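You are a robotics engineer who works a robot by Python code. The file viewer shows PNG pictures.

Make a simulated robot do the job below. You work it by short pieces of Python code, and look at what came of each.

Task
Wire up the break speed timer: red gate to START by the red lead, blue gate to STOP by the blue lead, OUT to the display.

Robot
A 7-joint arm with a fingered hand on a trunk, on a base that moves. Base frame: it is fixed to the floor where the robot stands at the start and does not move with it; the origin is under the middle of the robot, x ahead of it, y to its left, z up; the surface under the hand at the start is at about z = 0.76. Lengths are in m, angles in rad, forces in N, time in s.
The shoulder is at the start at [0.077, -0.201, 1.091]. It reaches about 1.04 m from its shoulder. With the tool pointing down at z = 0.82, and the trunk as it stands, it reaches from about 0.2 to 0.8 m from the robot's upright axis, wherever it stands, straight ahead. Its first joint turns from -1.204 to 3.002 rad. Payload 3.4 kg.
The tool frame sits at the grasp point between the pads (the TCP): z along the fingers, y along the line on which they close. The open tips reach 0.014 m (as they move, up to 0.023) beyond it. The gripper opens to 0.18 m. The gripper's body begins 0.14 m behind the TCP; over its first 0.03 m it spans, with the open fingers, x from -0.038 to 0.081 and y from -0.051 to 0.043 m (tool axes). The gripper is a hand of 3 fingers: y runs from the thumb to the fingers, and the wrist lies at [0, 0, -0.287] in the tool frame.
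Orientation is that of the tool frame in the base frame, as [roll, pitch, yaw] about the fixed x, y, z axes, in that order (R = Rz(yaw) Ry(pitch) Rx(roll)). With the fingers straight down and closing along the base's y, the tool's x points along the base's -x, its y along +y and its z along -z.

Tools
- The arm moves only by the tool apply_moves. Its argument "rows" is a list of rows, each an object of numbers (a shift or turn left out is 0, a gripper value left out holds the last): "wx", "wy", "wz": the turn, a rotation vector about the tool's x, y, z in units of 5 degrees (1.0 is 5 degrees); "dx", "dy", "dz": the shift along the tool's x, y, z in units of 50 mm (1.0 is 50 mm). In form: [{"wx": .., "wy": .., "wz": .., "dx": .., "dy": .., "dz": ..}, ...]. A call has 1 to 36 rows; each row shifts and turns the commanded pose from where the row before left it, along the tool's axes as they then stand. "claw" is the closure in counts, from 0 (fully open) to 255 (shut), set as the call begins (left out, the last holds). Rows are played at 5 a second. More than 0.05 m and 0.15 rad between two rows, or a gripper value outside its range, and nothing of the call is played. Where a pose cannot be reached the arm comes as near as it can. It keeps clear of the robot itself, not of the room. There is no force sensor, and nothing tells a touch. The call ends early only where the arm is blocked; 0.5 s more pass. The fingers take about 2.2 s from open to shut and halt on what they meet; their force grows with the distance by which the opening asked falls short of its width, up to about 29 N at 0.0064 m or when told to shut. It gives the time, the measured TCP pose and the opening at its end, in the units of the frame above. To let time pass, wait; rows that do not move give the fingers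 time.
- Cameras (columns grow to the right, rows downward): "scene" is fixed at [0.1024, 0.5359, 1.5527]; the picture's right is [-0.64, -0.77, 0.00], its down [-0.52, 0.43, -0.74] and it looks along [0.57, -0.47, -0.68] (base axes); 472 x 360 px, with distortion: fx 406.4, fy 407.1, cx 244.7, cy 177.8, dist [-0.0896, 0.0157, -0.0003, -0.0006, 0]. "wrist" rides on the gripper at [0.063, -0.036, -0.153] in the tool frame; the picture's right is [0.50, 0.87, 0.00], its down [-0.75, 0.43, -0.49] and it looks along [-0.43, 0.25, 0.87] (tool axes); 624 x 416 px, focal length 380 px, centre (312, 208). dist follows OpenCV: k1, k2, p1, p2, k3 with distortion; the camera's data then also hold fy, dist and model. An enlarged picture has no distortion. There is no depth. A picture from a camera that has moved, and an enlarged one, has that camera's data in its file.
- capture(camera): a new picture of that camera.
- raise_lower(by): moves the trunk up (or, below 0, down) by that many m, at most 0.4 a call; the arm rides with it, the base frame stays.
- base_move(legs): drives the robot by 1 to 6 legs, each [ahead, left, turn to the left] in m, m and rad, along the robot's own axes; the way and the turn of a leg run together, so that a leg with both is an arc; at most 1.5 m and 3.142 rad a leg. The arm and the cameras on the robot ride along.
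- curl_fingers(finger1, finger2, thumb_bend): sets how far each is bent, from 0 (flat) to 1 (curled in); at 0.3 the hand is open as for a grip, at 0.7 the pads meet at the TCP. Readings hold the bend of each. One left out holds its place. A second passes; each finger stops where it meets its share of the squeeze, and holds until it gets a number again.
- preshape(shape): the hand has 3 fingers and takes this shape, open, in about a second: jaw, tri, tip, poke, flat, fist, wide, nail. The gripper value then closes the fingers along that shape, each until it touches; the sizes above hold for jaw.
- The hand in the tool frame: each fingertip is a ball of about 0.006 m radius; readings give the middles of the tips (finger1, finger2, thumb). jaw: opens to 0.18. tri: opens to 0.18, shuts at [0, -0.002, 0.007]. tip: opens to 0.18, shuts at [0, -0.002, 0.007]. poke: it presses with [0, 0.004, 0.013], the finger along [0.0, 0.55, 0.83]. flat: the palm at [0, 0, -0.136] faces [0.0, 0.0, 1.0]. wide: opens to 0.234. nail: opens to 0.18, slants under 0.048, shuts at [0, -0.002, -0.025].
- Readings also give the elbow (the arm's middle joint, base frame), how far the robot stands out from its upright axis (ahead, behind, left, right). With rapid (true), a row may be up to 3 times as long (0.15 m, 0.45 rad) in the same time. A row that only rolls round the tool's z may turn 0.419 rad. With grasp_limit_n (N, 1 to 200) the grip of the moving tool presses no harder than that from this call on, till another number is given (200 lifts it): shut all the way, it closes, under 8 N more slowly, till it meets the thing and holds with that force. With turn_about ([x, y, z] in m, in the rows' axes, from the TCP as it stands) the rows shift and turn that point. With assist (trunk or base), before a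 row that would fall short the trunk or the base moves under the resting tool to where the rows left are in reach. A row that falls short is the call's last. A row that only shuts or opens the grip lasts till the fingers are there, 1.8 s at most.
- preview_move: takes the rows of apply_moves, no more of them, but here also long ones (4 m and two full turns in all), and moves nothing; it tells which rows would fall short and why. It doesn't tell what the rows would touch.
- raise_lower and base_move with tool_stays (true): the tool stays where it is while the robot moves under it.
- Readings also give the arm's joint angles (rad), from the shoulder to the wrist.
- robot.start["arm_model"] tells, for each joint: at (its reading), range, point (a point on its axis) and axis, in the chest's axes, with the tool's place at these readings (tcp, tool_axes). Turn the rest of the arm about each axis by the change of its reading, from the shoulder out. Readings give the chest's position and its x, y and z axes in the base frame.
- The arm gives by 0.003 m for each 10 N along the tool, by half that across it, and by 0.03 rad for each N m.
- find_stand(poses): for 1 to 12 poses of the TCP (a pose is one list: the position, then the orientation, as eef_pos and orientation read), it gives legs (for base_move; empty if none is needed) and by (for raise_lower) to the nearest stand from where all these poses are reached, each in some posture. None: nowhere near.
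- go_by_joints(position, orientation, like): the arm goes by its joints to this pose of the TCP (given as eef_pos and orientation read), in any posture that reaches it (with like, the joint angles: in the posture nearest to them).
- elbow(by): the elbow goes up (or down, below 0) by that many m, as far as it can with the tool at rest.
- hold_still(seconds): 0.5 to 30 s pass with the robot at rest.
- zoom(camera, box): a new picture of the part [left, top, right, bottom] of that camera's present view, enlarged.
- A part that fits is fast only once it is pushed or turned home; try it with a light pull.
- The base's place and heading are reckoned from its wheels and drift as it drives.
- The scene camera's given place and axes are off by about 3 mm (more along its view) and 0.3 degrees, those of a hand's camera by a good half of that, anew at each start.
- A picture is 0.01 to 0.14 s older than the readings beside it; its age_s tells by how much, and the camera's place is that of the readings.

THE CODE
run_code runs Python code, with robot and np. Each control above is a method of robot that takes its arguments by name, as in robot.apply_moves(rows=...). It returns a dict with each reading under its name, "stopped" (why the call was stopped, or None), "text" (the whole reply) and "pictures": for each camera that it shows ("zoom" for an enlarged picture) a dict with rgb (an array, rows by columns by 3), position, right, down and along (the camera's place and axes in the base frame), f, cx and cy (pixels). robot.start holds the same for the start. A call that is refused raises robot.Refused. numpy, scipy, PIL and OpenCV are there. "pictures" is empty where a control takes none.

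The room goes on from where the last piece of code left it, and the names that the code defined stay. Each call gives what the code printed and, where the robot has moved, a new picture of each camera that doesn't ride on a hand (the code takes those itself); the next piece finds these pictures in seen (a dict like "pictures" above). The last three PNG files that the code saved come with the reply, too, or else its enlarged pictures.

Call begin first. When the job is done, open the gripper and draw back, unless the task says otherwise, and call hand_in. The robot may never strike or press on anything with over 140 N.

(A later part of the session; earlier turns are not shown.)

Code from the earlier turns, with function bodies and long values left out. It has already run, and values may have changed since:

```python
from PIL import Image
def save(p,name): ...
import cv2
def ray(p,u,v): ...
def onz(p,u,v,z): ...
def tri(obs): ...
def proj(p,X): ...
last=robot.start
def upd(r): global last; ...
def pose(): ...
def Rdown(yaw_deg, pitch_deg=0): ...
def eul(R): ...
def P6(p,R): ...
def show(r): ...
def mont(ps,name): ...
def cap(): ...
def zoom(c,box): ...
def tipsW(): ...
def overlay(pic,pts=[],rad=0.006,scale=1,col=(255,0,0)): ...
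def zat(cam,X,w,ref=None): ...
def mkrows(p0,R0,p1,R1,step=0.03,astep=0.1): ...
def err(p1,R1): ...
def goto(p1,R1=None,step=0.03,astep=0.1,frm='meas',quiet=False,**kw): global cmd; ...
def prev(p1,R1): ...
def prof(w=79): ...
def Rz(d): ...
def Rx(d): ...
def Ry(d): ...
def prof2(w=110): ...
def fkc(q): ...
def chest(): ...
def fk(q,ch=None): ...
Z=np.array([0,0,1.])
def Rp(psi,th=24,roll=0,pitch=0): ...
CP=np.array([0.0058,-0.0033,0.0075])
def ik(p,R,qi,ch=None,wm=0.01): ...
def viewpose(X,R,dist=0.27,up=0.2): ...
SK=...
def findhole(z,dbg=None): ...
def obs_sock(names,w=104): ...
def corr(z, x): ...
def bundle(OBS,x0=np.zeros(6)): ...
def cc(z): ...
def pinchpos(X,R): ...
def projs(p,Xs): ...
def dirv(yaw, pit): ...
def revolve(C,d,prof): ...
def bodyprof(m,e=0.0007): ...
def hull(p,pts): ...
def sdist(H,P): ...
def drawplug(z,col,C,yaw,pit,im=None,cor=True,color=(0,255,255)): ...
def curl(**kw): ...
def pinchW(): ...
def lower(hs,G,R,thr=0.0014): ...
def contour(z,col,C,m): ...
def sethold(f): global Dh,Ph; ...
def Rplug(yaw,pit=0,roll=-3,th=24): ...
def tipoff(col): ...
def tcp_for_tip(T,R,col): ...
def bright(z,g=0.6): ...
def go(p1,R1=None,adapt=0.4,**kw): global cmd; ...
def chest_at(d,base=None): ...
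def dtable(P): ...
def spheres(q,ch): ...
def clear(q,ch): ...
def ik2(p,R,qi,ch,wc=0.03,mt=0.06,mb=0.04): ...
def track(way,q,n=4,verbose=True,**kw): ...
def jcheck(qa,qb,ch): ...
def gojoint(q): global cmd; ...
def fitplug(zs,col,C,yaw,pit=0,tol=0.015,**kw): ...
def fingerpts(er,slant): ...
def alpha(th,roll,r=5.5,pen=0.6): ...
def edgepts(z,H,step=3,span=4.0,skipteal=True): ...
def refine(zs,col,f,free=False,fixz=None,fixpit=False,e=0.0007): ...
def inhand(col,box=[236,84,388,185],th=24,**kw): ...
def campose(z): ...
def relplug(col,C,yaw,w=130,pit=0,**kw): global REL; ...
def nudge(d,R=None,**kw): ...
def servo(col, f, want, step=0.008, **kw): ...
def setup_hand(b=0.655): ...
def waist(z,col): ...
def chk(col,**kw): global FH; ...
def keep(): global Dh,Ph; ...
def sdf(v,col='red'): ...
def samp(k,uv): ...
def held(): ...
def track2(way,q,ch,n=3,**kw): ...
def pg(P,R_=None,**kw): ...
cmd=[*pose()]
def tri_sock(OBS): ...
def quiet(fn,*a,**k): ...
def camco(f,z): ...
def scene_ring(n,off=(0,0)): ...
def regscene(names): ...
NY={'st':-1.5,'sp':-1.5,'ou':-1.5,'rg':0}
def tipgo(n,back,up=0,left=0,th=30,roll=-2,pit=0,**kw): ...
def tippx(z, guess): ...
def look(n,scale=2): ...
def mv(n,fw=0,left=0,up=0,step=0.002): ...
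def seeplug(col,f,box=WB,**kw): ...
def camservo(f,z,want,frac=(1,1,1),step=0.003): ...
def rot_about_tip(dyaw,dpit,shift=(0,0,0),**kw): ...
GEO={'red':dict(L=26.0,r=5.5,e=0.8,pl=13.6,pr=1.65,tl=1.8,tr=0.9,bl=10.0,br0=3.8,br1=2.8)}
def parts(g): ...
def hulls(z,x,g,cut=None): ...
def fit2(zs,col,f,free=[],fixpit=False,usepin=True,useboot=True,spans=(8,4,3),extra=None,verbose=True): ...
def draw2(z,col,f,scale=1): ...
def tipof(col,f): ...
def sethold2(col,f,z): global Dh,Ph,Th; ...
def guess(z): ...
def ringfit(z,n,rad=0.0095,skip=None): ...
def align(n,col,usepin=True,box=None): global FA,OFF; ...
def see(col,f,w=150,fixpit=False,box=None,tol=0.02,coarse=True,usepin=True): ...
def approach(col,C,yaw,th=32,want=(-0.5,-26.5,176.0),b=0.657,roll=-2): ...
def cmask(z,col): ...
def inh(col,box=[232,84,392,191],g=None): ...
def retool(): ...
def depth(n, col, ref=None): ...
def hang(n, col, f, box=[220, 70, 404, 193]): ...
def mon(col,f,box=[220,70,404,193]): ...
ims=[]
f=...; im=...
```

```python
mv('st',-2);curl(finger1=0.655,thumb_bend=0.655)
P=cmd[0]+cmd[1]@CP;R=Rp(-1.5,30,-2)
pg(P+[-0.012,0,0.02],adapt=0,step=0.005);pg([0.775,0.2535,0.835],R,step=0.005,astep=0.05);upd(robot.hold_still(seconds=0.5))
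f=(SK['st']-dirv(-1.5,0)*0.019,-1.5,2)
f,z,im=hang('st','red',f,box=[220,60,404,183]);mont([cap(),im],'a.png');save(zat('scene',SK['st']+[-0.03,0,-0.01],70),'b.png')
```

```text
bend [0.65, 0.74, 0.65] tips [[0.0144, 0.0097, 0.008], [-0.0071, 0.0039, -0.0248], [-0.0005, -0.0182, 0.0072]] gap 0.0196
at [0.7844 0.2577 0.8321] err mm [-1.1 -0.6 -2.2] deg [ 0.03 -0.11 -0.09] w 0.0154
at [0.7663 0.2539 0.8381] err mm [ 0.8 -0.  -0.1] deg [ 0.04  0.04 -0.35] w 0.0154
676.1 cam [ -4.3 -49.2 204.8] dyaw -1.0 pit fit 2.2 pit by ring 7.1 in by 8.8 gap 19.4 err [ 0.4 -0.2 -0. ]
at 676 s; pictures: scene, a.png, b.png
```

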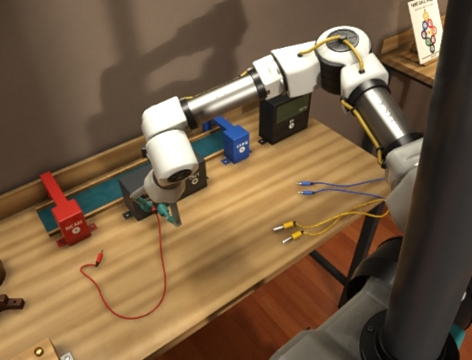

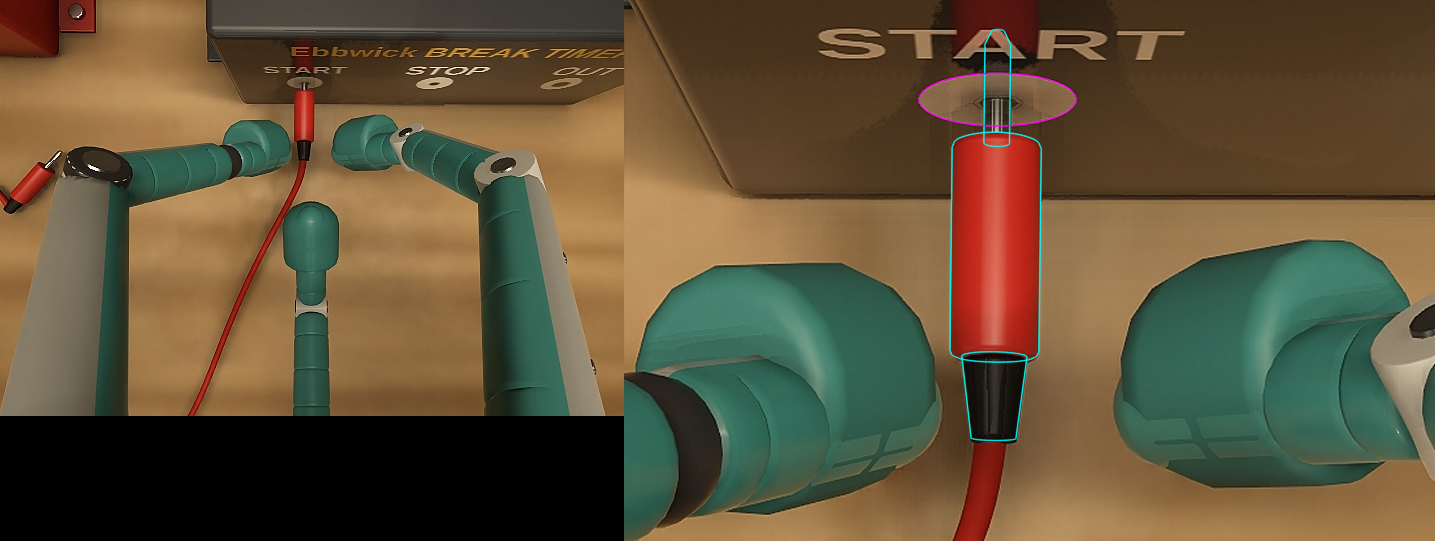

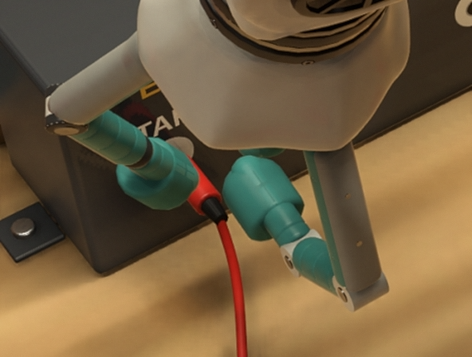

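```python
HB=[220,50,404,173]
camservo(f,z,[-0.5,-43.5,184],step=0.005);upd(robot.hold_still(seconds=0.5));f,z,im=hang('st','red',f,box=HB)
camservo(f,z,[-0.5,-43.0,172.8]);upd(robot.hold_still(seconds=0.5));f,z,im=hang('st','red',f,box=HB)
upd(robot.apply_moves(rows=[{}],grasp_limit_n=25))
curl(finger1=0.675,thumb_bend=0.675);curl(finger1=0.688,thumb_bend=0.688);f,z,i0=hang('st','red',f,box=HB)
mont([cap(),i0],'a.png')
```

```text
move [  5.9   2.9 -20.8]
678.1 cam [ -0.4 -44.3 184. ] dyaw -0.9 pit fit 2.4 pit by ring 7.2 in by 8.8 gap 19.4 err [-1.6 -0.4 -0.8]
  move [  1.4  -0.5 -11.2]
679.9 cam [ -0.9 -42.2 171.6] dyaw -1.0 pit fit 1.8 pit by ring 6.9 in by 8.8 gap 19.4 err [-0.8 -1.3 -2.4]
bend [0.67, 0.74, 0.66] tips [[0.0114, 0.0061, 0.0068], [-0.0071, 0.0039, -0.0248], [0.0005, -0.013, 0.007]] gap 0.01
bend [0.68, 0.74, 0.67] tips [[0.0102, 0.006, 0.0071], [-0.0071, 0.0039, -0.0248], [-0.0002, -0.0106, 0.0067]] gap 0.0076
681.9 cam [ -0.9 -42.2 171.7] dyaw -1.0 pit fit 1.8 pit by ring 7.1 in by 8.8 gap 7.6 err [-0.8 -1.3 -2.4]
at 682 s; pictures: scene, a.png
```

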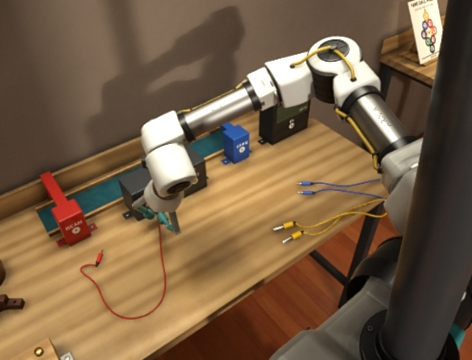

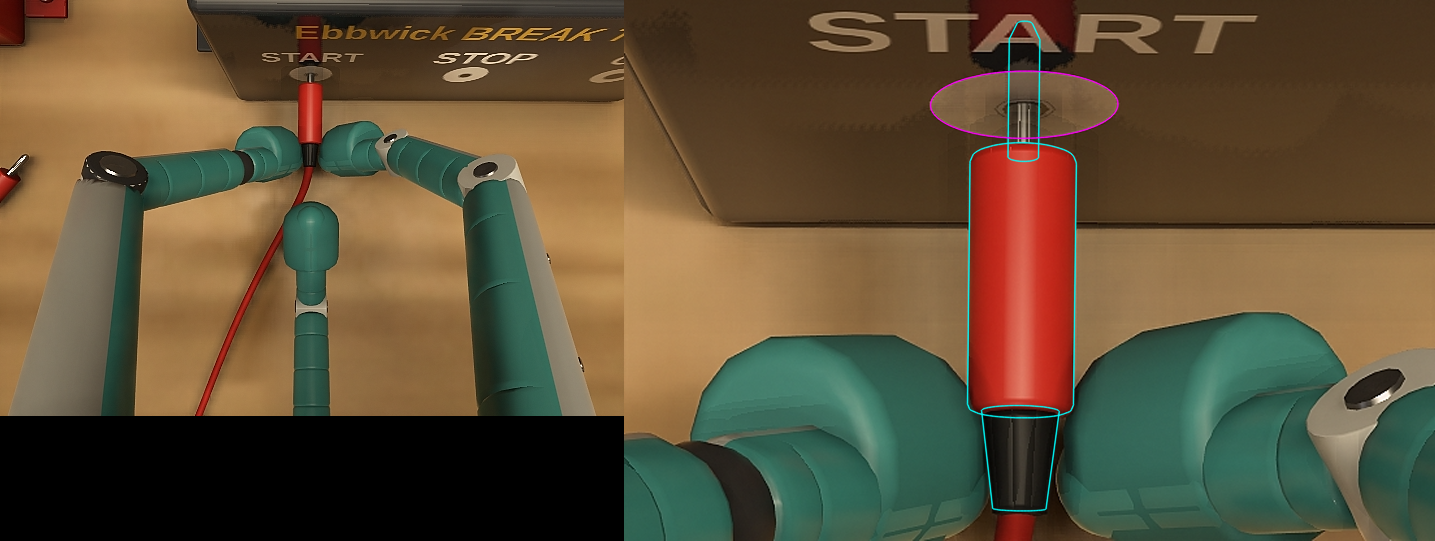

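```python
curl(finger1=0.697,thumb_bend=0.697);f,z,i0=hang('st','red',f,box=HB);ims=[i0[:,200:620]]
for i in range(5):
    mv('st',1.5,0,0.2);f,z,im=hang('st','red',f,box=HB);ims.append(im[:,200:620])
    if err(*cmd)[0][0]<-0.005: break
mont(ims[:3],'a.png');mont(ims[3:],'b.png')
```

```text
bend [0.69, 0.74, 0.67] tips [[0.0076, 0.0044, 0.0076], [-0.0071, 0.0039, -0.0248], [-0.0002, -0.0087, 0.0047]] gap 0.0035
683.3 cam [ -0.4 -42.1 170.8] dyaw 0.1 pit fit -0.6 pit by ring 4.7 in by 8.8 gap 3.5 err [-0.7 -1.4 -2.5]
684.7 cam [  0.1 -40.7 170.9] dyaw -0.6 pit fit -1.1 pit by ring 4.8 in by 8.8 gap 4.2 err [ 0.5  0.6 -2. ]
685.9 cam [ -0.6 -39.6 171.2] dyaw -1.0 pit fit -0.2 pit by ring 3.9 in by 8.7 gap 3.6 err [-1.1 -0.7 -2.4]
687.3 cam [  0.1 -37.5 170.9] dyaw -0.5 pit fit -1.2 pit by ring 3.1 in by 8.7 gap 8.1 err [-0.   0.8 -1.5]
688.7 cam [ -0.4 -36.8 171.2] dyaw -1.0 pit fit -0.2 pit by ring 3.3 in by 8.8 gap 10.6 err [-1.9 -0.5 -1.6]
690.1 cam [  0.5 -34.9 170.8] dyaw 1.2 pit fit 0.9 pit by ring 2.4 in by 8.6 gap 7.6 err [-0.9 -0.6 -2.8]
at 690 s; pictures: scene, a.png, b.png
```

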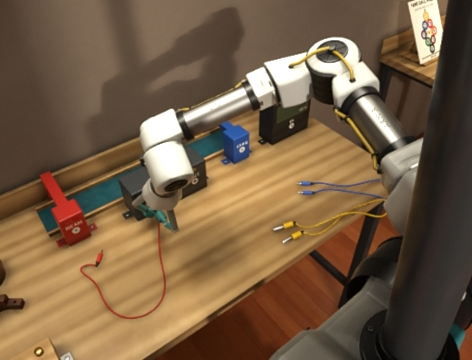

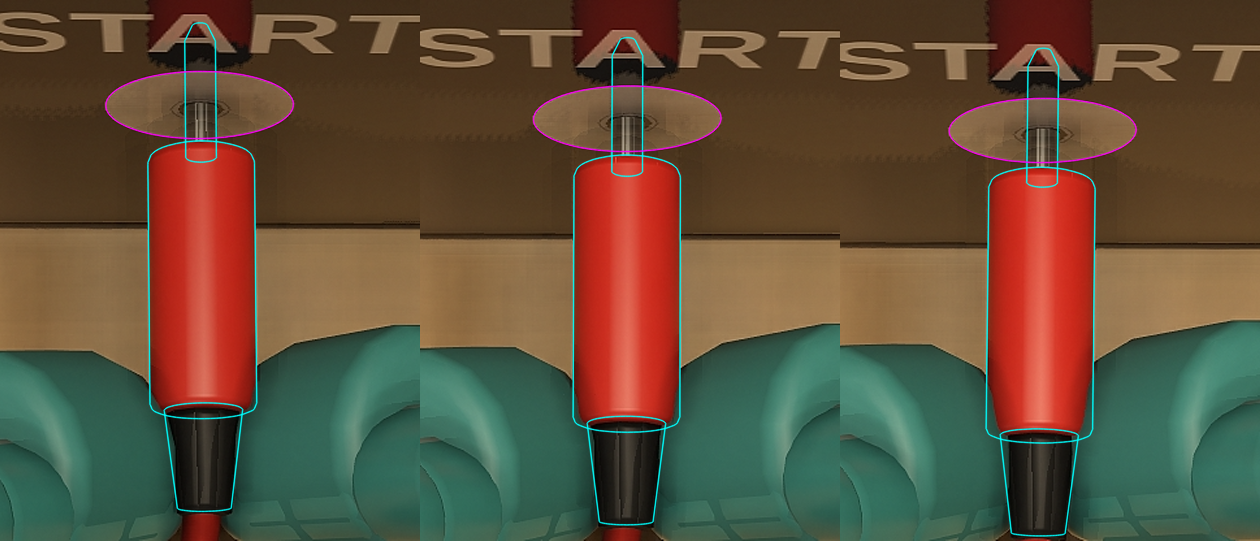

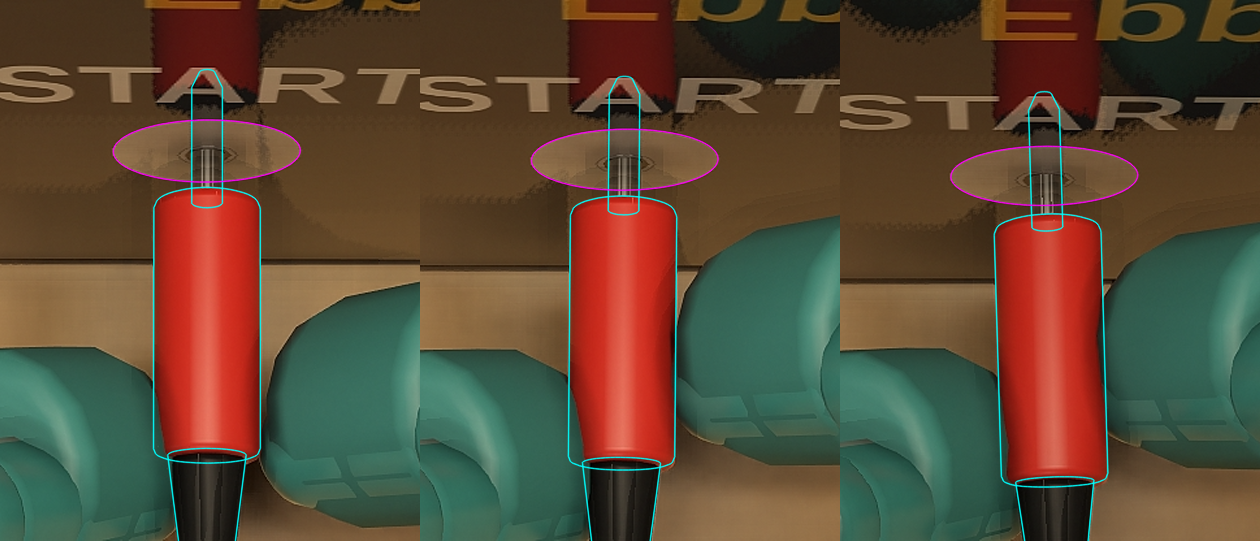

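```python
show(last);print(last['text'])
c0=cap()
curl(finger1=0.64,thumb_bend=0.64);upd(robot.hold_still(seconds=0.5));show(last)
f,z,im=hang('st','red',f,box=HB)
mont([c0,cap()],'a.png')
```

```text
{'time_s': 690.1, 'eef_pos': [0.7797, 0.2555, 0.8043], 'orientation': [-2.894, -0.468, -0.606], 'width': 0.0054, 'bend': [0.65, 0.74, 0.7], 'fingertips': [[0.0174, 0.0022, 0.0099], [-0.0071, 0.0039, -0.0248], [0.0, -0.0067, 0.009]], 'joint angles': [1.925, 0.449, -1.983, 1.677, -1.955, 1.124, 0.34]}
time_s: 690.1
eef_pos: [0.7797, 0.2555, 0.8043]
orientation: [-2.894, -0.468, -0.606]
width: 0.0054
shape: fingers
bend: [0.65, 0.74, 0.7]
fingertips: [[0.0174, 0.0022, 0.0099], [-0.0071, 0.0039, -0.0248], [0.0, -0.0067, 0.009]]
joint angles: [1.925, 0.449, -1.983, 1.677, -1.955, 1.124, 0.34]
elbow: [0.5216, -0.0348, 1.1992]
trunk travel left (down, up): [-0.24, 0.302]
robot x, y, heading: [0.1128, 0.3116, -0.006]
stands out: [0.696, 0.286, 0.268, 0.425]
chest position: [0.1562, 0.3066, 1.1362]
chest axes: [[0.9904, -0.0085, -0.1377], [0.009, 1.0, 0.0031], [0.1376, -0.0044, 0.9905]]
bend [0.64, 0.74, 0.64] tips [[0.0183, 0.0091, 0.0082], [-0.0071, 0.0039, -0.0248], [0.0001, -0.0196, 0.0072]] gap 0.022
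{'time_s': 691.7, 'eef_pos': [0.7789, 0.2574, 0.8055], 'orientation': [-2.894, -0.468, -0.606], 'width': 0.0196, 'bend': [0.64, 0.74, 0.64], 'fingertips': [[0.0176, 0.0099, 0.0076], [-0.0071, 0.0039, -0.0248], [0.0001, -0.0196, 0.0072]], 'joint angles': [1.925, 0.449, -1.983, 1.677, -1.955, 1.124, 0.34]}
691.7 cam [ -0.1 -34.3 171.5] dyaw -0.7 pit fit 1.7 pit by ring 4.5 in by 8.4 gap 22.3 err [-1.7  1.3 -1.6]
at 692 s; pictures: scene, a.png
```

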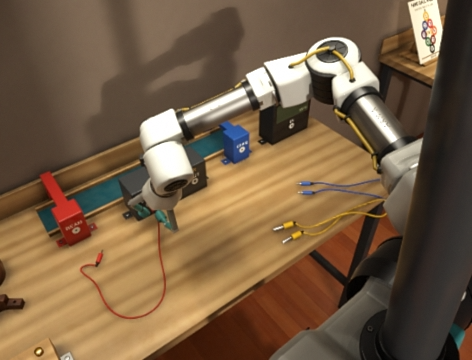

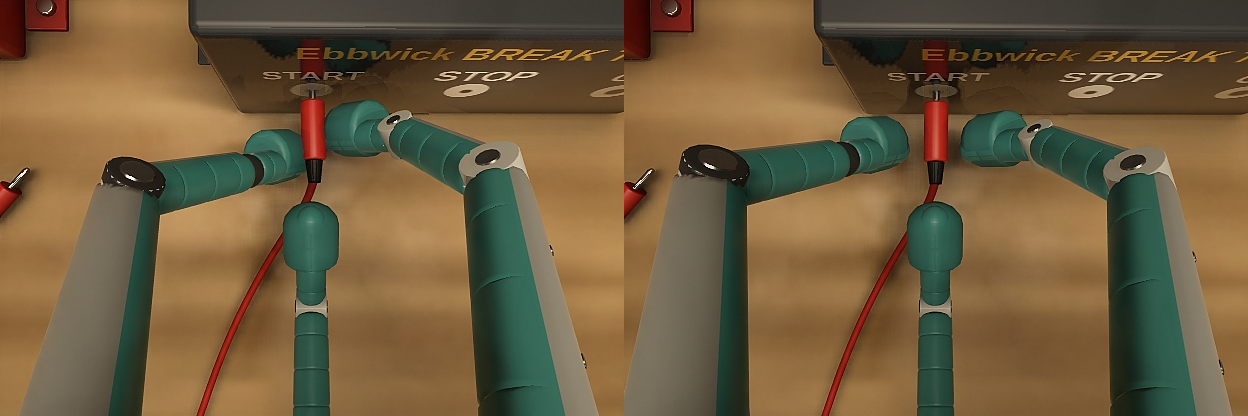

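```python
P=cmd[0]+cmd[1]@CP;pg(P+[-0.004,0,0.025],adapt=0,step=0.006)
curl(finger1=0.62,thumb_bend=0.66);upd(robot.hold_still(seconds=0.5))
def thumbcap(ball,slant=29):
    er=np.array([0,-1.,0]);s=np.radians(slant);A=-np.sin(s)*er+np.cos(s)*Z;N=np.cos(s)*er+np.sin(s)*Z
    return A,N
BALL=np.array([0,-0.0153,0.007])
def pushpoint(R,fwd,a=-0.006):
    A,N=thumbcap(BALL);ft=R.T@fwd;q=ft-A*(ft@A);q/=np.linalg.norm(q);return BALL+a*A+0.0055*N+0.0115*q,np.degrees(np.arcsin(ft@A))
z=zoom('wrist',[200,80,400,213]);pz,Rz_=campose(z);w=cc(z)
im=cv2.resize(np.asarray(z['rgb']).astype(np.uint8),None,fx=1.6,fy=1.6,interpolation=cv2.INTER_CUBIC)
P3=BALL+fingerpts(np.array([0,-1.,0]),29)/1000
cv2.polylines(im,[np.round(((hull(w,pz+P3@Rz_.T)+.5)*1.6-.5)*8).astype(np.int32)],True,(0,255,255),1,cv2.LINE_AA,3)
PP,ang=pushpoint(Rp(-1.5,22,0),dirv(-1.5,0));print(PP,ang,last['fingertips'])
u=proj(w,pz+Rz_@PP)*1.6;cv2.drawMarker(im,(int(u[0]),int(u[1])),(255,0,0),cv2.MARKER_CROSS,15,1)
Image.fromarray(im).save('a.png')
```

```text
at [0.775  0.2563 0.8321] err mm [-1.6  0.2 -0. ] deg [ 0.06 -0.   -0.13] w 0.0196
bend [0.62, 0.74, 0.66] tips [[0.0203, 0.012, 0.0083], [-0.0071, 0.0039, -0.0248], [-0.0004, -0.016, 0.0075]] gap 0.0228
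[ 0.0093 -0.029   0.0077] 5.905011374616716 [[0.0203, 0.012, 0.0083], [-0.0071, 0.0039, -0.0248], [-0.0004, -0.016, 0.0075]]
at 695 s; pictures: scene, a.png
```

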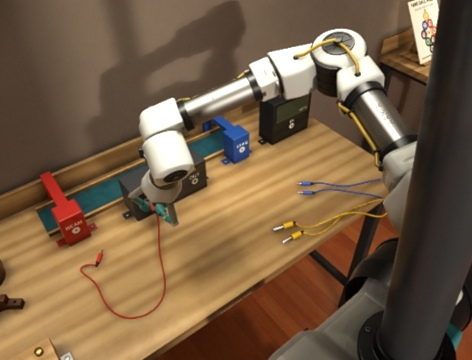

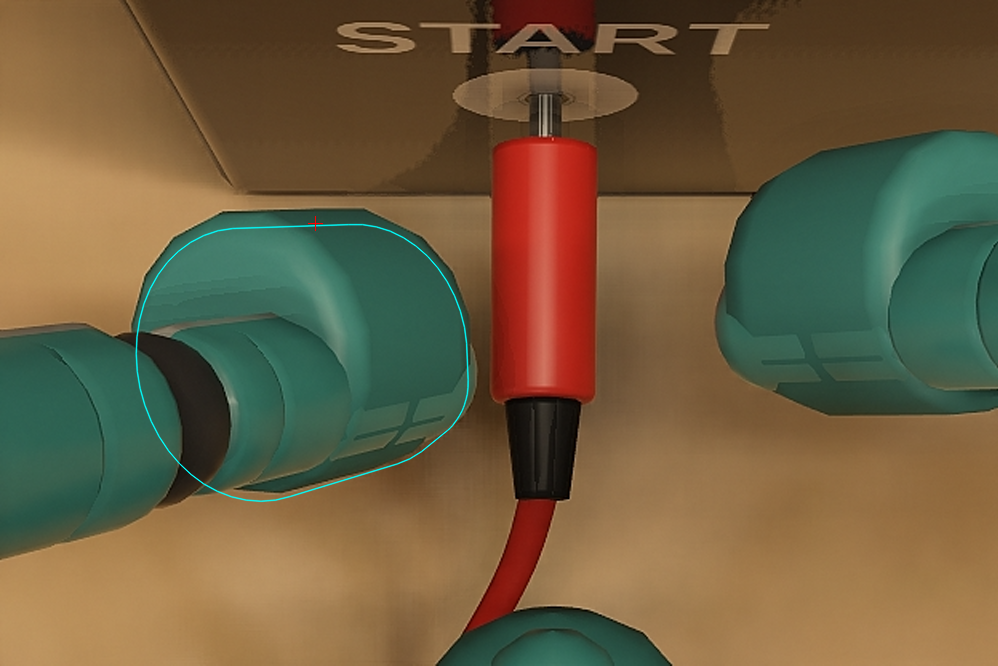

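```python
f,z,im=hang('st','red',f,box=HB)
def pushsetup(n,col,f,th=22,back=0.005):
    global PP
    R=Rp(NY[n],th,0);fw=dirv(NY[n],0);PP=pushpoint(R,fw)[0]+R.T@fw*0.001
    E=f[0]-dirv(f[1],min(f[2],4))*(GEO[col]['L']/2+GEO[col]['bl'])/1000
    go(E-fw*(back+0.008)+[0,0,0.022]-R@PP,R,step=0.006,astep=0.05,quiet=True)
    go(E-fw*(back+0.004)+[0,0,0.008]-R@PP,R,step=0.004,quiet=True,adapt=0)
    go(E-fw*back-R@PP,R,step=0.003,adapt=0);upd(robot.hold_still(seconds=0.5))
def pushlook(n,col,f,box=[176,6,368,134]):
    z=zoom('wrist',box);w=cc(z);pz,Rz_=campose(z)
    g=quiet(fitplug,[z],col,f[0],f[1],2,tol=0.025,fixpit=True);g=fit2([z],col,g,useboot=False,usepin=False,spans=(8,4,3),verbose=False,fixpit=True)
    hs=hulls(w,np.r_[g[0],g[1]/1000,g[2]/1000],GEO[col])
    E=g[0]-dirv(g[1],g[2])*(GEO[col]['L']/2+GEO[col]['bl'])/1000;d=Rz(NY[n]).T@(E-pz-Rz_@PP)*1000
    try:
        X,circ,rs=ringfit(z,n,skip=hs[0]);gapf=((X-g[0])@dirv(NY[n],0))*1000-GEO[col]['L']/2
    except Exception: gapf=np.nan;circ=None
    print(last['time_s'],'boot end - push point',np.round(d,1),'dyaw',round(g[1]-NY[n],1),'body to ring',round(gapf,1),'lag',np.round(Rz(NY[n]).T@err(*cmd)[0]*1000,1),'thumb',last['fingertips'][2])
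    im=cv2.resize(bright(z,0.8),None,fx=1.3,fy=1.3,interpolation=cv2.INTER_CUBIC)
    return g,d,im
pushsetup('st','red',f)
g,d,im=pushlook('st','red',f);mont([cap(),im],'a.png');save(zat('scene',SK['st']+[-0.03,0,-0.01],70),'b.png')
```

```text
694.5 cam [ -1.7 -38.2 197.3] dyaw -1.1 pit fit 0.8 pit by ring 5.0 in by 8.4 gap 22.8 err [-1.1  0.1  0.2]
at [0.7468 0.2364 0.8045] err mm [-0.5  0.1  0. ] deg [-0.04 -0.08 -0.16] w 0.0195
699.6 boot end - push point [5.3 0.2 2.6] dyaw -1.2 body to ring 4.9 lag [-0.3 -0.1 -0.4] thumb [-0.0004, -0.016, 0.0075]
at 700 s; pictures: scene, a.png, b.png
```

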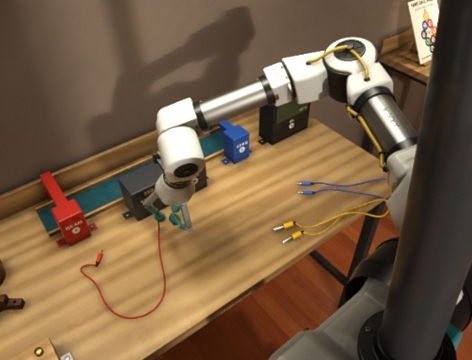

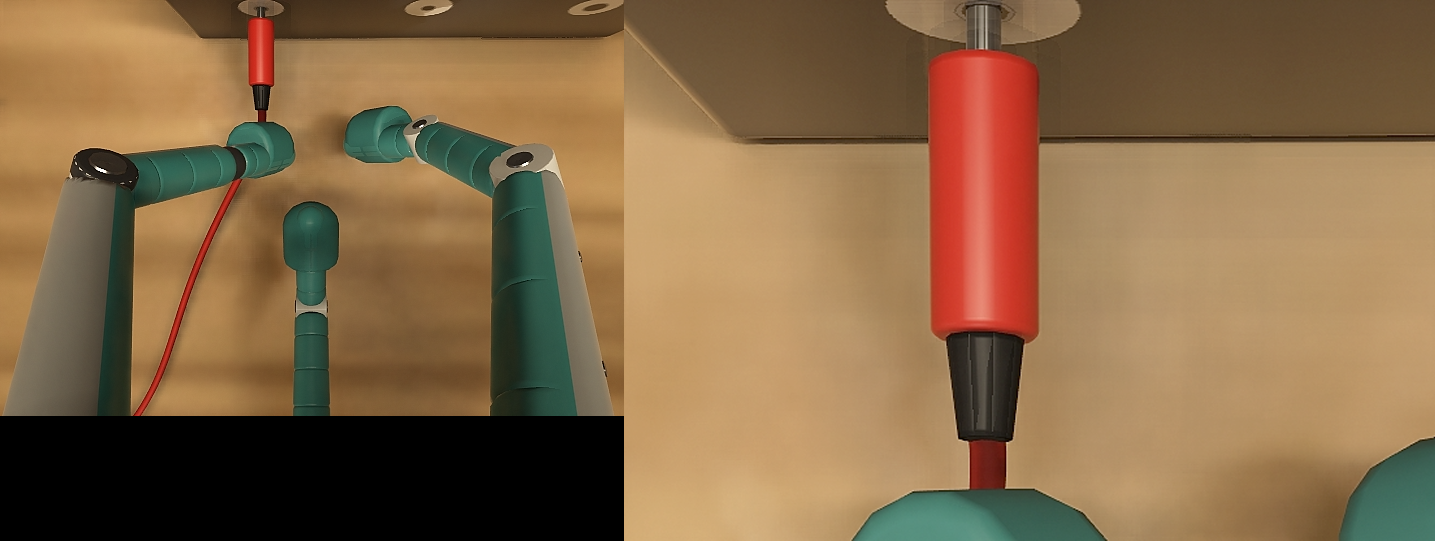

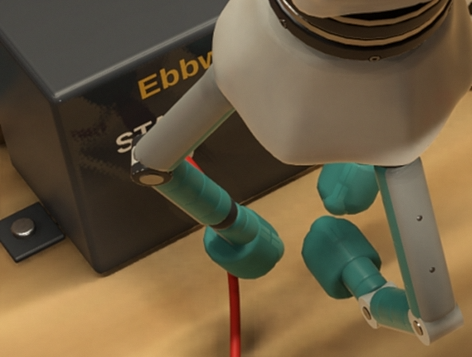

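```python
import inspect
print(f)
g,d,im0=pushlook('st','red',f)
mv('st',0,0,2)
g,d,im1=pushlook('st','red',g)
mont([im0,im1],'a.png')
z=zat('scene',SK['st']-[0.03,0,0],70);save(z,'b.png')
save(cap(),'c.png')
```

```text
(array([0.8005, 0.2549, 0.8074]), np.float64(-2.552724729781399), np.float64(4.994833946186468))
699.6 boot end - push point [5.3 0.2 2.6] dyaw -1.2 body to ring 4.9 lag [-0.3 -0.1 -0.4] thumb [-0.0004, -0.016, 0.0075]
700.7 boot end - push point [5.  0.5 1. ] dyaw -1.1 body to ring 5.1 lag [-0.8 -0.1 -1.2] thumb [-0.0004, -0.016, 0.0075]
at 701 s; pictures: scene, a.png, b.png, c.png
```

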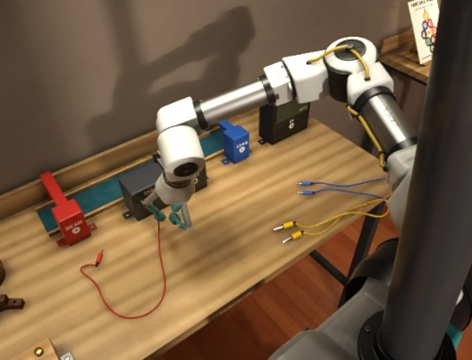

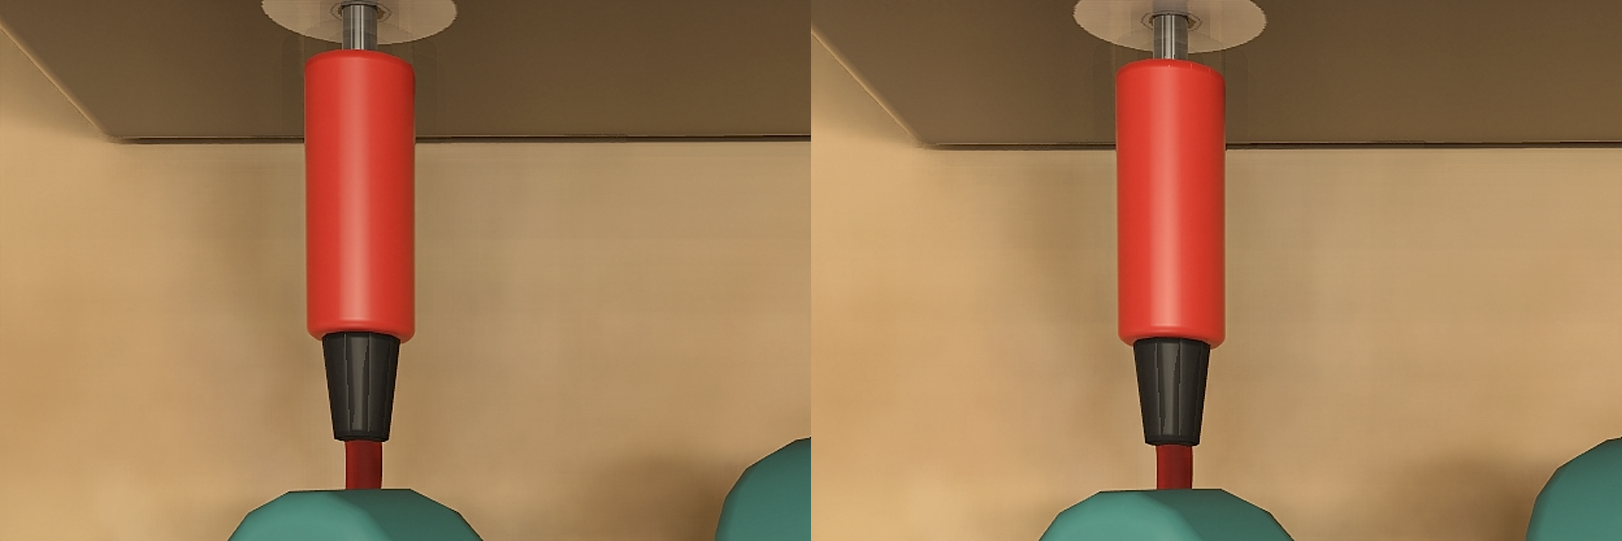

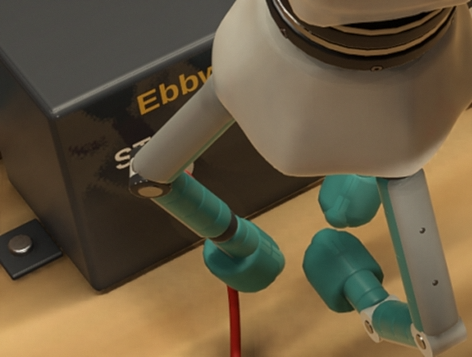

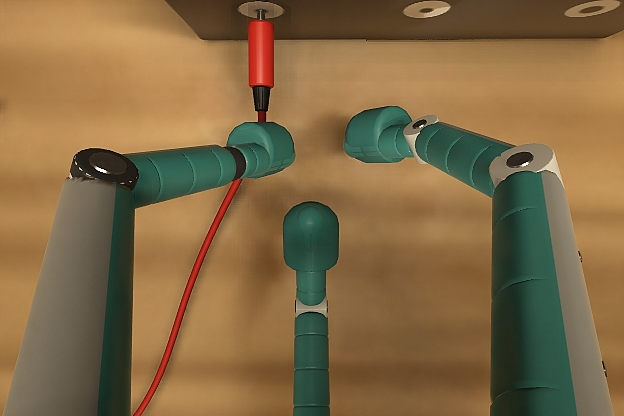

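```python
ims=[]
for s in (2,2,1.5):
    mv('st',s,0,0.3)
    g,d,im=pushlook('st','red',g);ims.append(im[:,200:600])
mont(ims,'a.png')
```

```text
702.2 boot end - push point [ 2.6 -0.2  0.1] dyaw -1.1 body to ring 5.3 lag [-0.3  1.1 -1.9] thumb [-0.0004, -0.016, 0.0075]
703.7 boot end - push point [ 1.3  0.3 -0.4] dyaw -1.2 body to ring 5.3 lag [0.3 0.3 0. ] thumb [-0.0004, -0.016, 0.0075]
704.7 boot end - push point [-0.3  0.4 -0.4] dyaw -1.3 body to ring 5.2 lag [-0.3 -1.6 -0.7] thumb [-0.0004, -0.016, 0.0075]
at 705 s; pictures: scene, a.png
```

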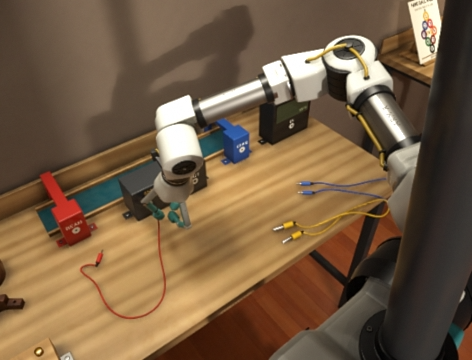

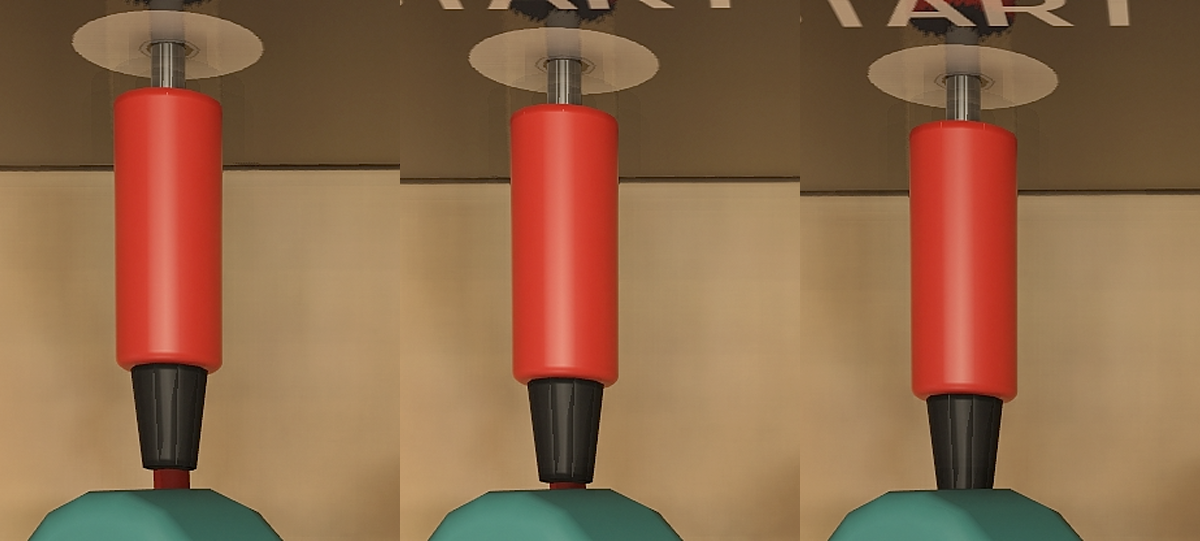

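```python
ims=[]
for s in (1.5,1.5,1.5):
    mv('st',s,0,0)
    g,d,im=pushlook('st','red',g);ims.append(im[:,200:600])
mont(ims,'a.png')
```

```text
706.1 boot end - push point [-1.3  0.2 -0.7] dyaw -1.2 body to ring 5.3 lag [ 0.2 -0.5 -0.9] thumb [-0.0004, -0.016, 0.0075]
707.2 boot end - push point [-3.2  0.5 -0.1] dyaw -1.2 body to ring 5.4 lag [-0.2 -2.2 -0.4] thumb [-0.0004, -0.016, 0.0075]
708.2 boot end - push point [-4.7  0.6 -1.2] dyaw -1.2 body to ring 5.2 lag [-0.6 -1.2 -0.1] thumb [-0.0004, -0.016, 0.0075]
at 708 s; pictures: scene, a.png
```

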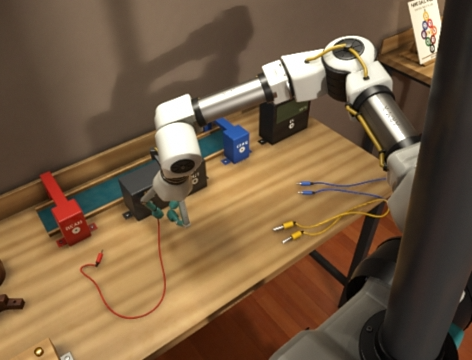

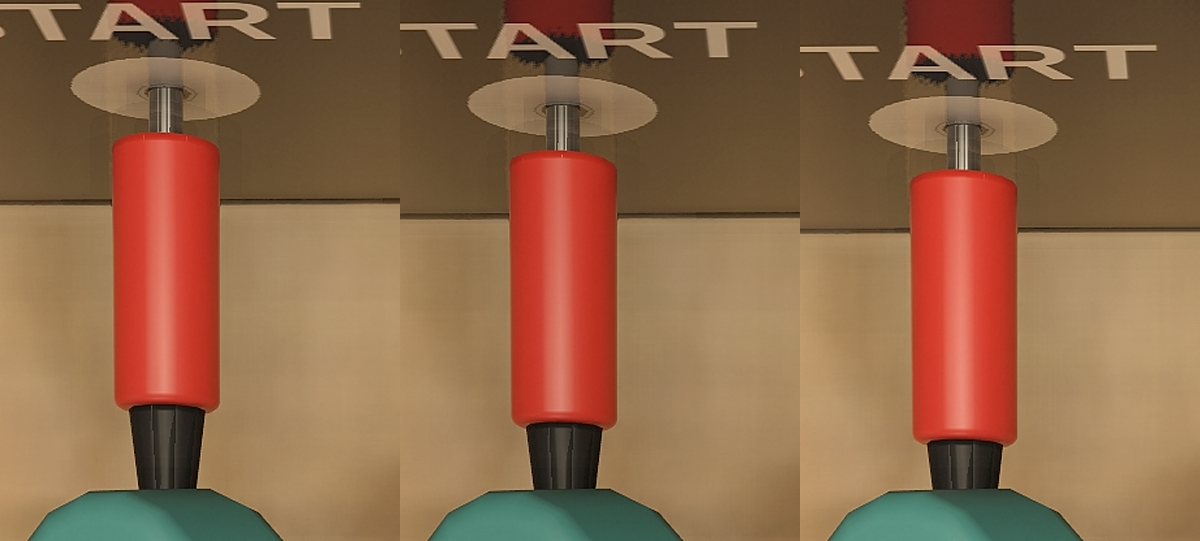

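```python
z=zat('scene',SK['st']-[0.03,0,0],60);save(z,'b.png')
ims=[]
for s in (1.5,1.5,1.5):
    mv('st',s,0,0)
    g,d,im=pushlook('st','red',g);ims.append(im[:,200:600])
mont(ims,'a.png')
```

```text
709.2 boot end - push point [-6.3  0.7 -0.9] dyaw -1.2 body to ring 5.2 lag [-0.1 -1.1 -0.6] thumb [-0.0004, -0.016, 0.0075]
710.3 boot end - push point [-7.   0.  -0.6] dyaw -1.1 body to ring 5.2 lag [-0.7  0.   0. ] thumb [-0.0004, -0.016, 0.0075]
711.6 boot end - push point [-6.2  1.7 -0.2] dyaw -2.7 body to ring 5.1 lag [-2.2 -1.8 -1.7] thumb [-0.0003, -0.0172, 0.0065]
at 712 s; pictures: scene, b.png, a.png
```

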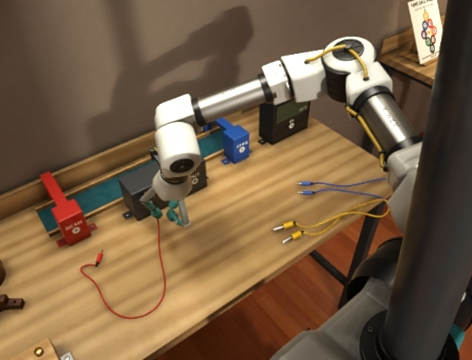

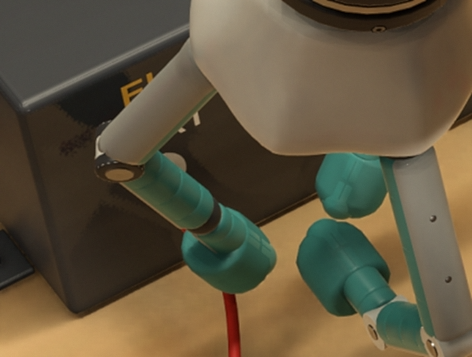

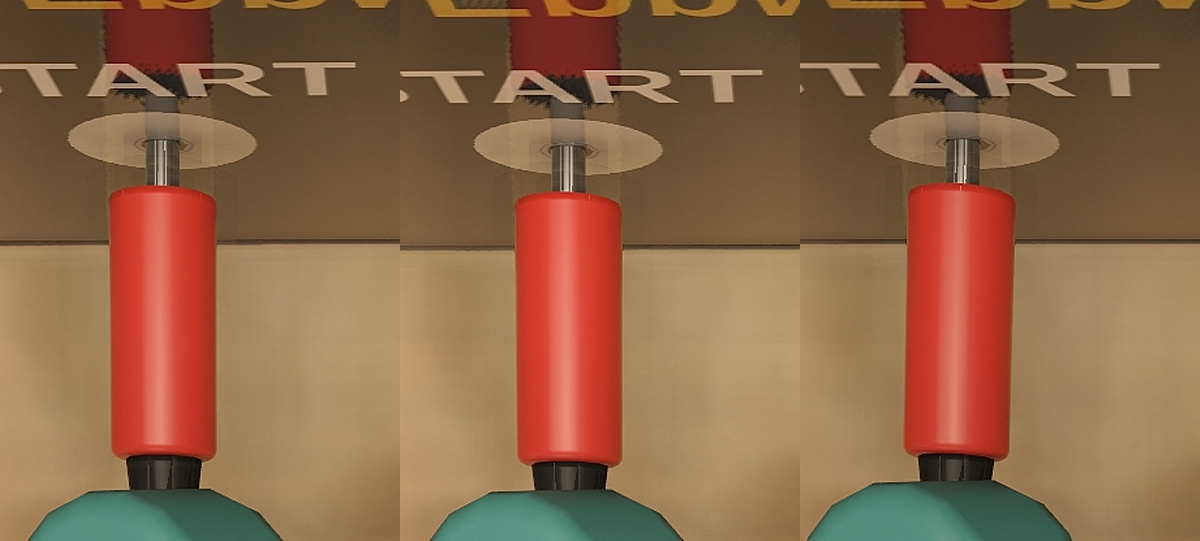

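```python
ims=[]
for s in ((0,0,1.5),(0,0,1.5),(0,-1.5,0)):
    mv('st',*s)
    g,d,im=pushlook('st','red',g);ims.append(im[:,200:600])
mont(ims,'a.png')
```

```text
713.0 boot end - push point [-6.4 -0.4 -2.2] dyaw -0.5 body to ring 4.9 lag [-1.8 -0.8 -0.5] thumb [-0.0001, -0.016, 0.0087]
715.0 boot end - push point [-8.9 -0.2 -4.1] dyaw 0.3 body to ring 4.8 lag [ 0.8 -1.2 -2.3] thumb [-0.0003, -0.0147, 0.0077]
716.0 boot end - push point [-8.5  0.9 -3.8] dyaw 0.2 body to ring 4.8 lag [ 0.2 -0.2 -1. ] thumb [-0.0003, -0.0147, 0.0077]
at 716 s; pictures: scene, a.png
```

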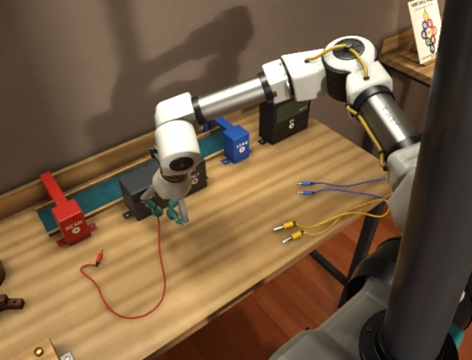

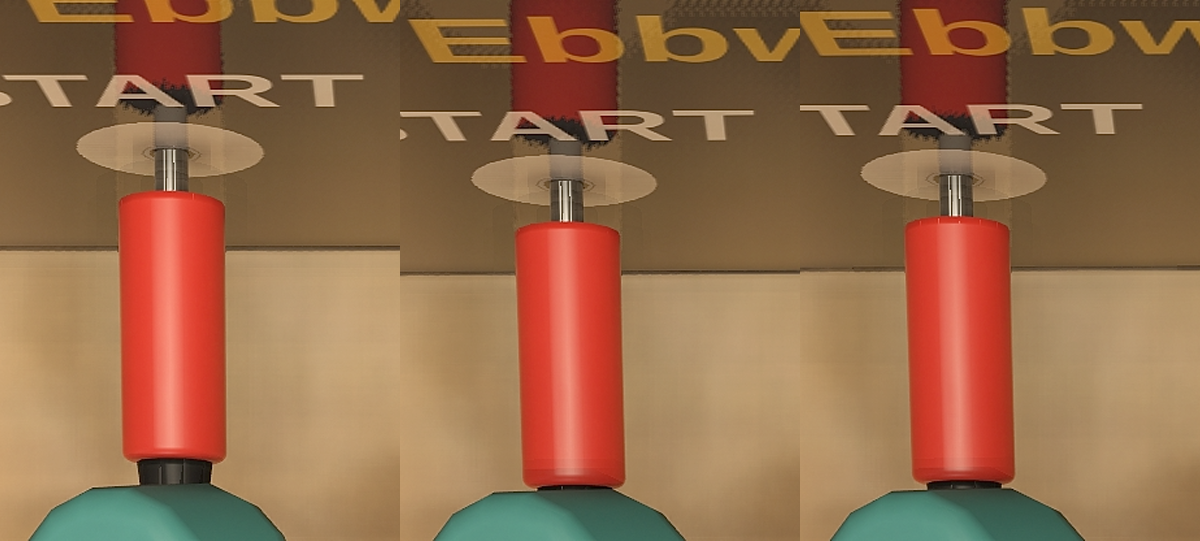

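```python
PB=[176,20,368,148]
h,z,im=hang('st','red',g,box=PB)
Image.fromarray(im).save('a.png')
z2=zat('scene',SK['st']-[0.03,0,0],60);save(z2,'b.png')
print(last['bend'],last['fingertips'])
print(last['text'])
```

```text
716.0 cam [-22.8 -52.9 170.2] dyaw 0.1 pit fit 2.4 pit by ring 3.4 in by 8.7 gap 21.7 err [ 0.2 -0.2 -1. ]
[0.62, 0.74, 0.67] [[0.0203, 0.012, 0.0083], [-0.0071, 0.0039, -0.0248], [-0.0003, -0.0147, 0.0077]]
time_s: 716.0
eef_pos: [0.7619, 0.2342, 0.8094]
orientation: [-2.943, -0.33, -0.583]
width: 0.0193
shape: fingers
bend: [0.62, 0.74, 0.67]
fingertips: [[0.0203, 0.012, 0.0083], [-0.0071, 0.0039, -0.0248], [-0.0003, -0.0147, 0.0077]]
joint angles: [1.939, 0.532, -1.972, 1.658, -1.77, 1.119, 0.169]
elbow: [0.5057, -0.0652, 1.1952]
trunk travel left (down, up): [-0.24, 0.302]
robot x, y, heading: [0.1127, 0.3116, -0.006]
stands out: [0.679, 0.285, 0.268, 0.456]
chest position: [0.1569, 0.3046, 1.1346]
chest axes: [[0.9901, -0.0084, -0.1398], [0.009, 1.0, 0.0034], [0.1398, -0.0046, 0.9902]]
at 716 s; pictures: a.png, b.png
```

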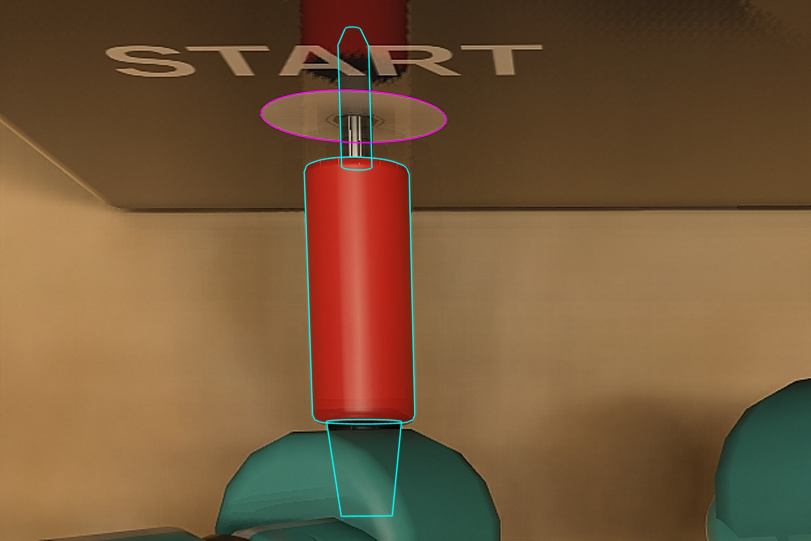

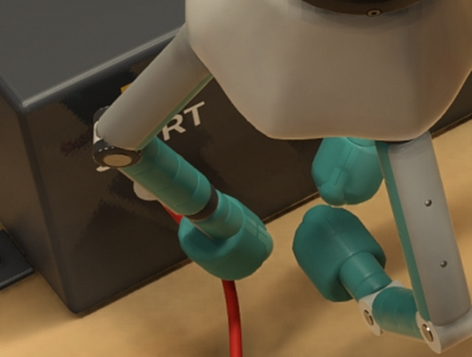

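```python
ims=[]
for s in ((1.2,0.5,0),(1.2,0,0),(1.2,0,0)):
    mv('st',*s)
    h,z,im=hang('st','red',h,box=PB);ims.append(im[:,160:560]);print(last['fingertips'][2])
mont(ims,'a.png')
```

```text
717.1 cam [-22.2 -51.6 170.9] dyaw -0.5 pit fit 3.6 pit by ring 3.9 in by 8.7 gap 22.3 err [-0.5 -0.6 -0.6]
[0.0002, -0.0158, 0.0073]
718.4 cam [-22.3 -50.7 171.5] dyaw -0.8 pit fit 4.4 pit by ring 81.0 in by -30.9 gap 21.5 err [-0.7 -0.6 -1. ]
[0.0001, -0.0147, 0.0075]
Traceback (most recent call last):
  File "code133", line 4, in <module>
    h,z,im=hang('st','red',h,box=PB);ims.append(im[:,160:560]);print(last['fingertips'][2])
           ~~~~^^^^^^^^^^^^^^^^^^^^^
  File "code110", line 7, in hang
    g=quiet(fitplug,[z],col,f[0],f[1],f[2],tol=0.025,fixpit=True)
  File "code82", line 4, in quiet
    with contextlib.redirect_stdout(io.StringIO()): return fn(*a,**k)
                                                           ~~^^^^^^^^
  File "code46", line 12, in fitplug
    raise Exception('fit far from guess')
Exception: fit far from guess
at 720 s; pictures: scene, bad.png
```

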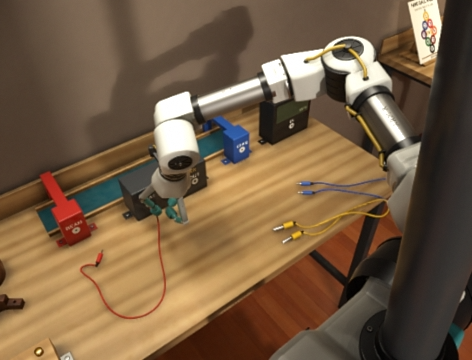

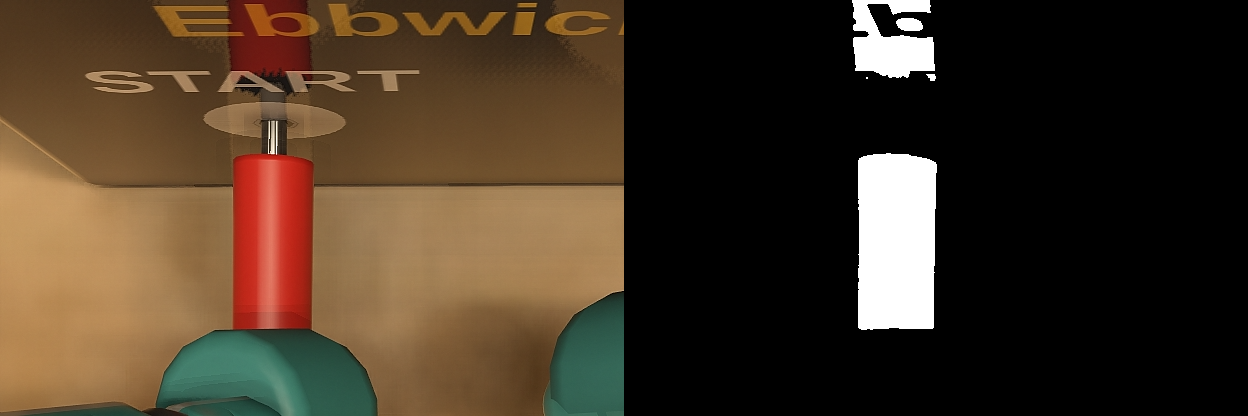

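```python
mv('st',-4,0,2);mv('st',-14,0,4,step=0.004)
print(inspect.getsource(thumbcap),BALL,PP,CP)
z=zoom('wrist',[176,0,368,128]);save(z,'a.png')
z2=zat('scene',SK['st']-[0.045,0,0],60);save(z2,'b.png')
pz,Rz_=campose(z);print('ball',pz+Rz_@BALL,'PP',pz+Rz_@PP,SK['st'])
```

```text
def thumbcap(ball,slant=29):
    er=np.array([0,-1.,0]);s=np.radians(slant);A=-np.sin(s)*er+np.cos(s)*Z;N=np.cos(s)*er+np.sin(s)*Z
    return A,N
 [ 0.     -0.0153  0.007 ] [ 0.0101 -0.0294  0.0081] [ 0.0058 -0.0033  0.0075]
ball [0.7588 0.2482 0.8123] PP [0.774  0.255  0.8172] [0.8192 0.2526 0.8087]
at 723 s; pictures: scene, a.png, b.png
```

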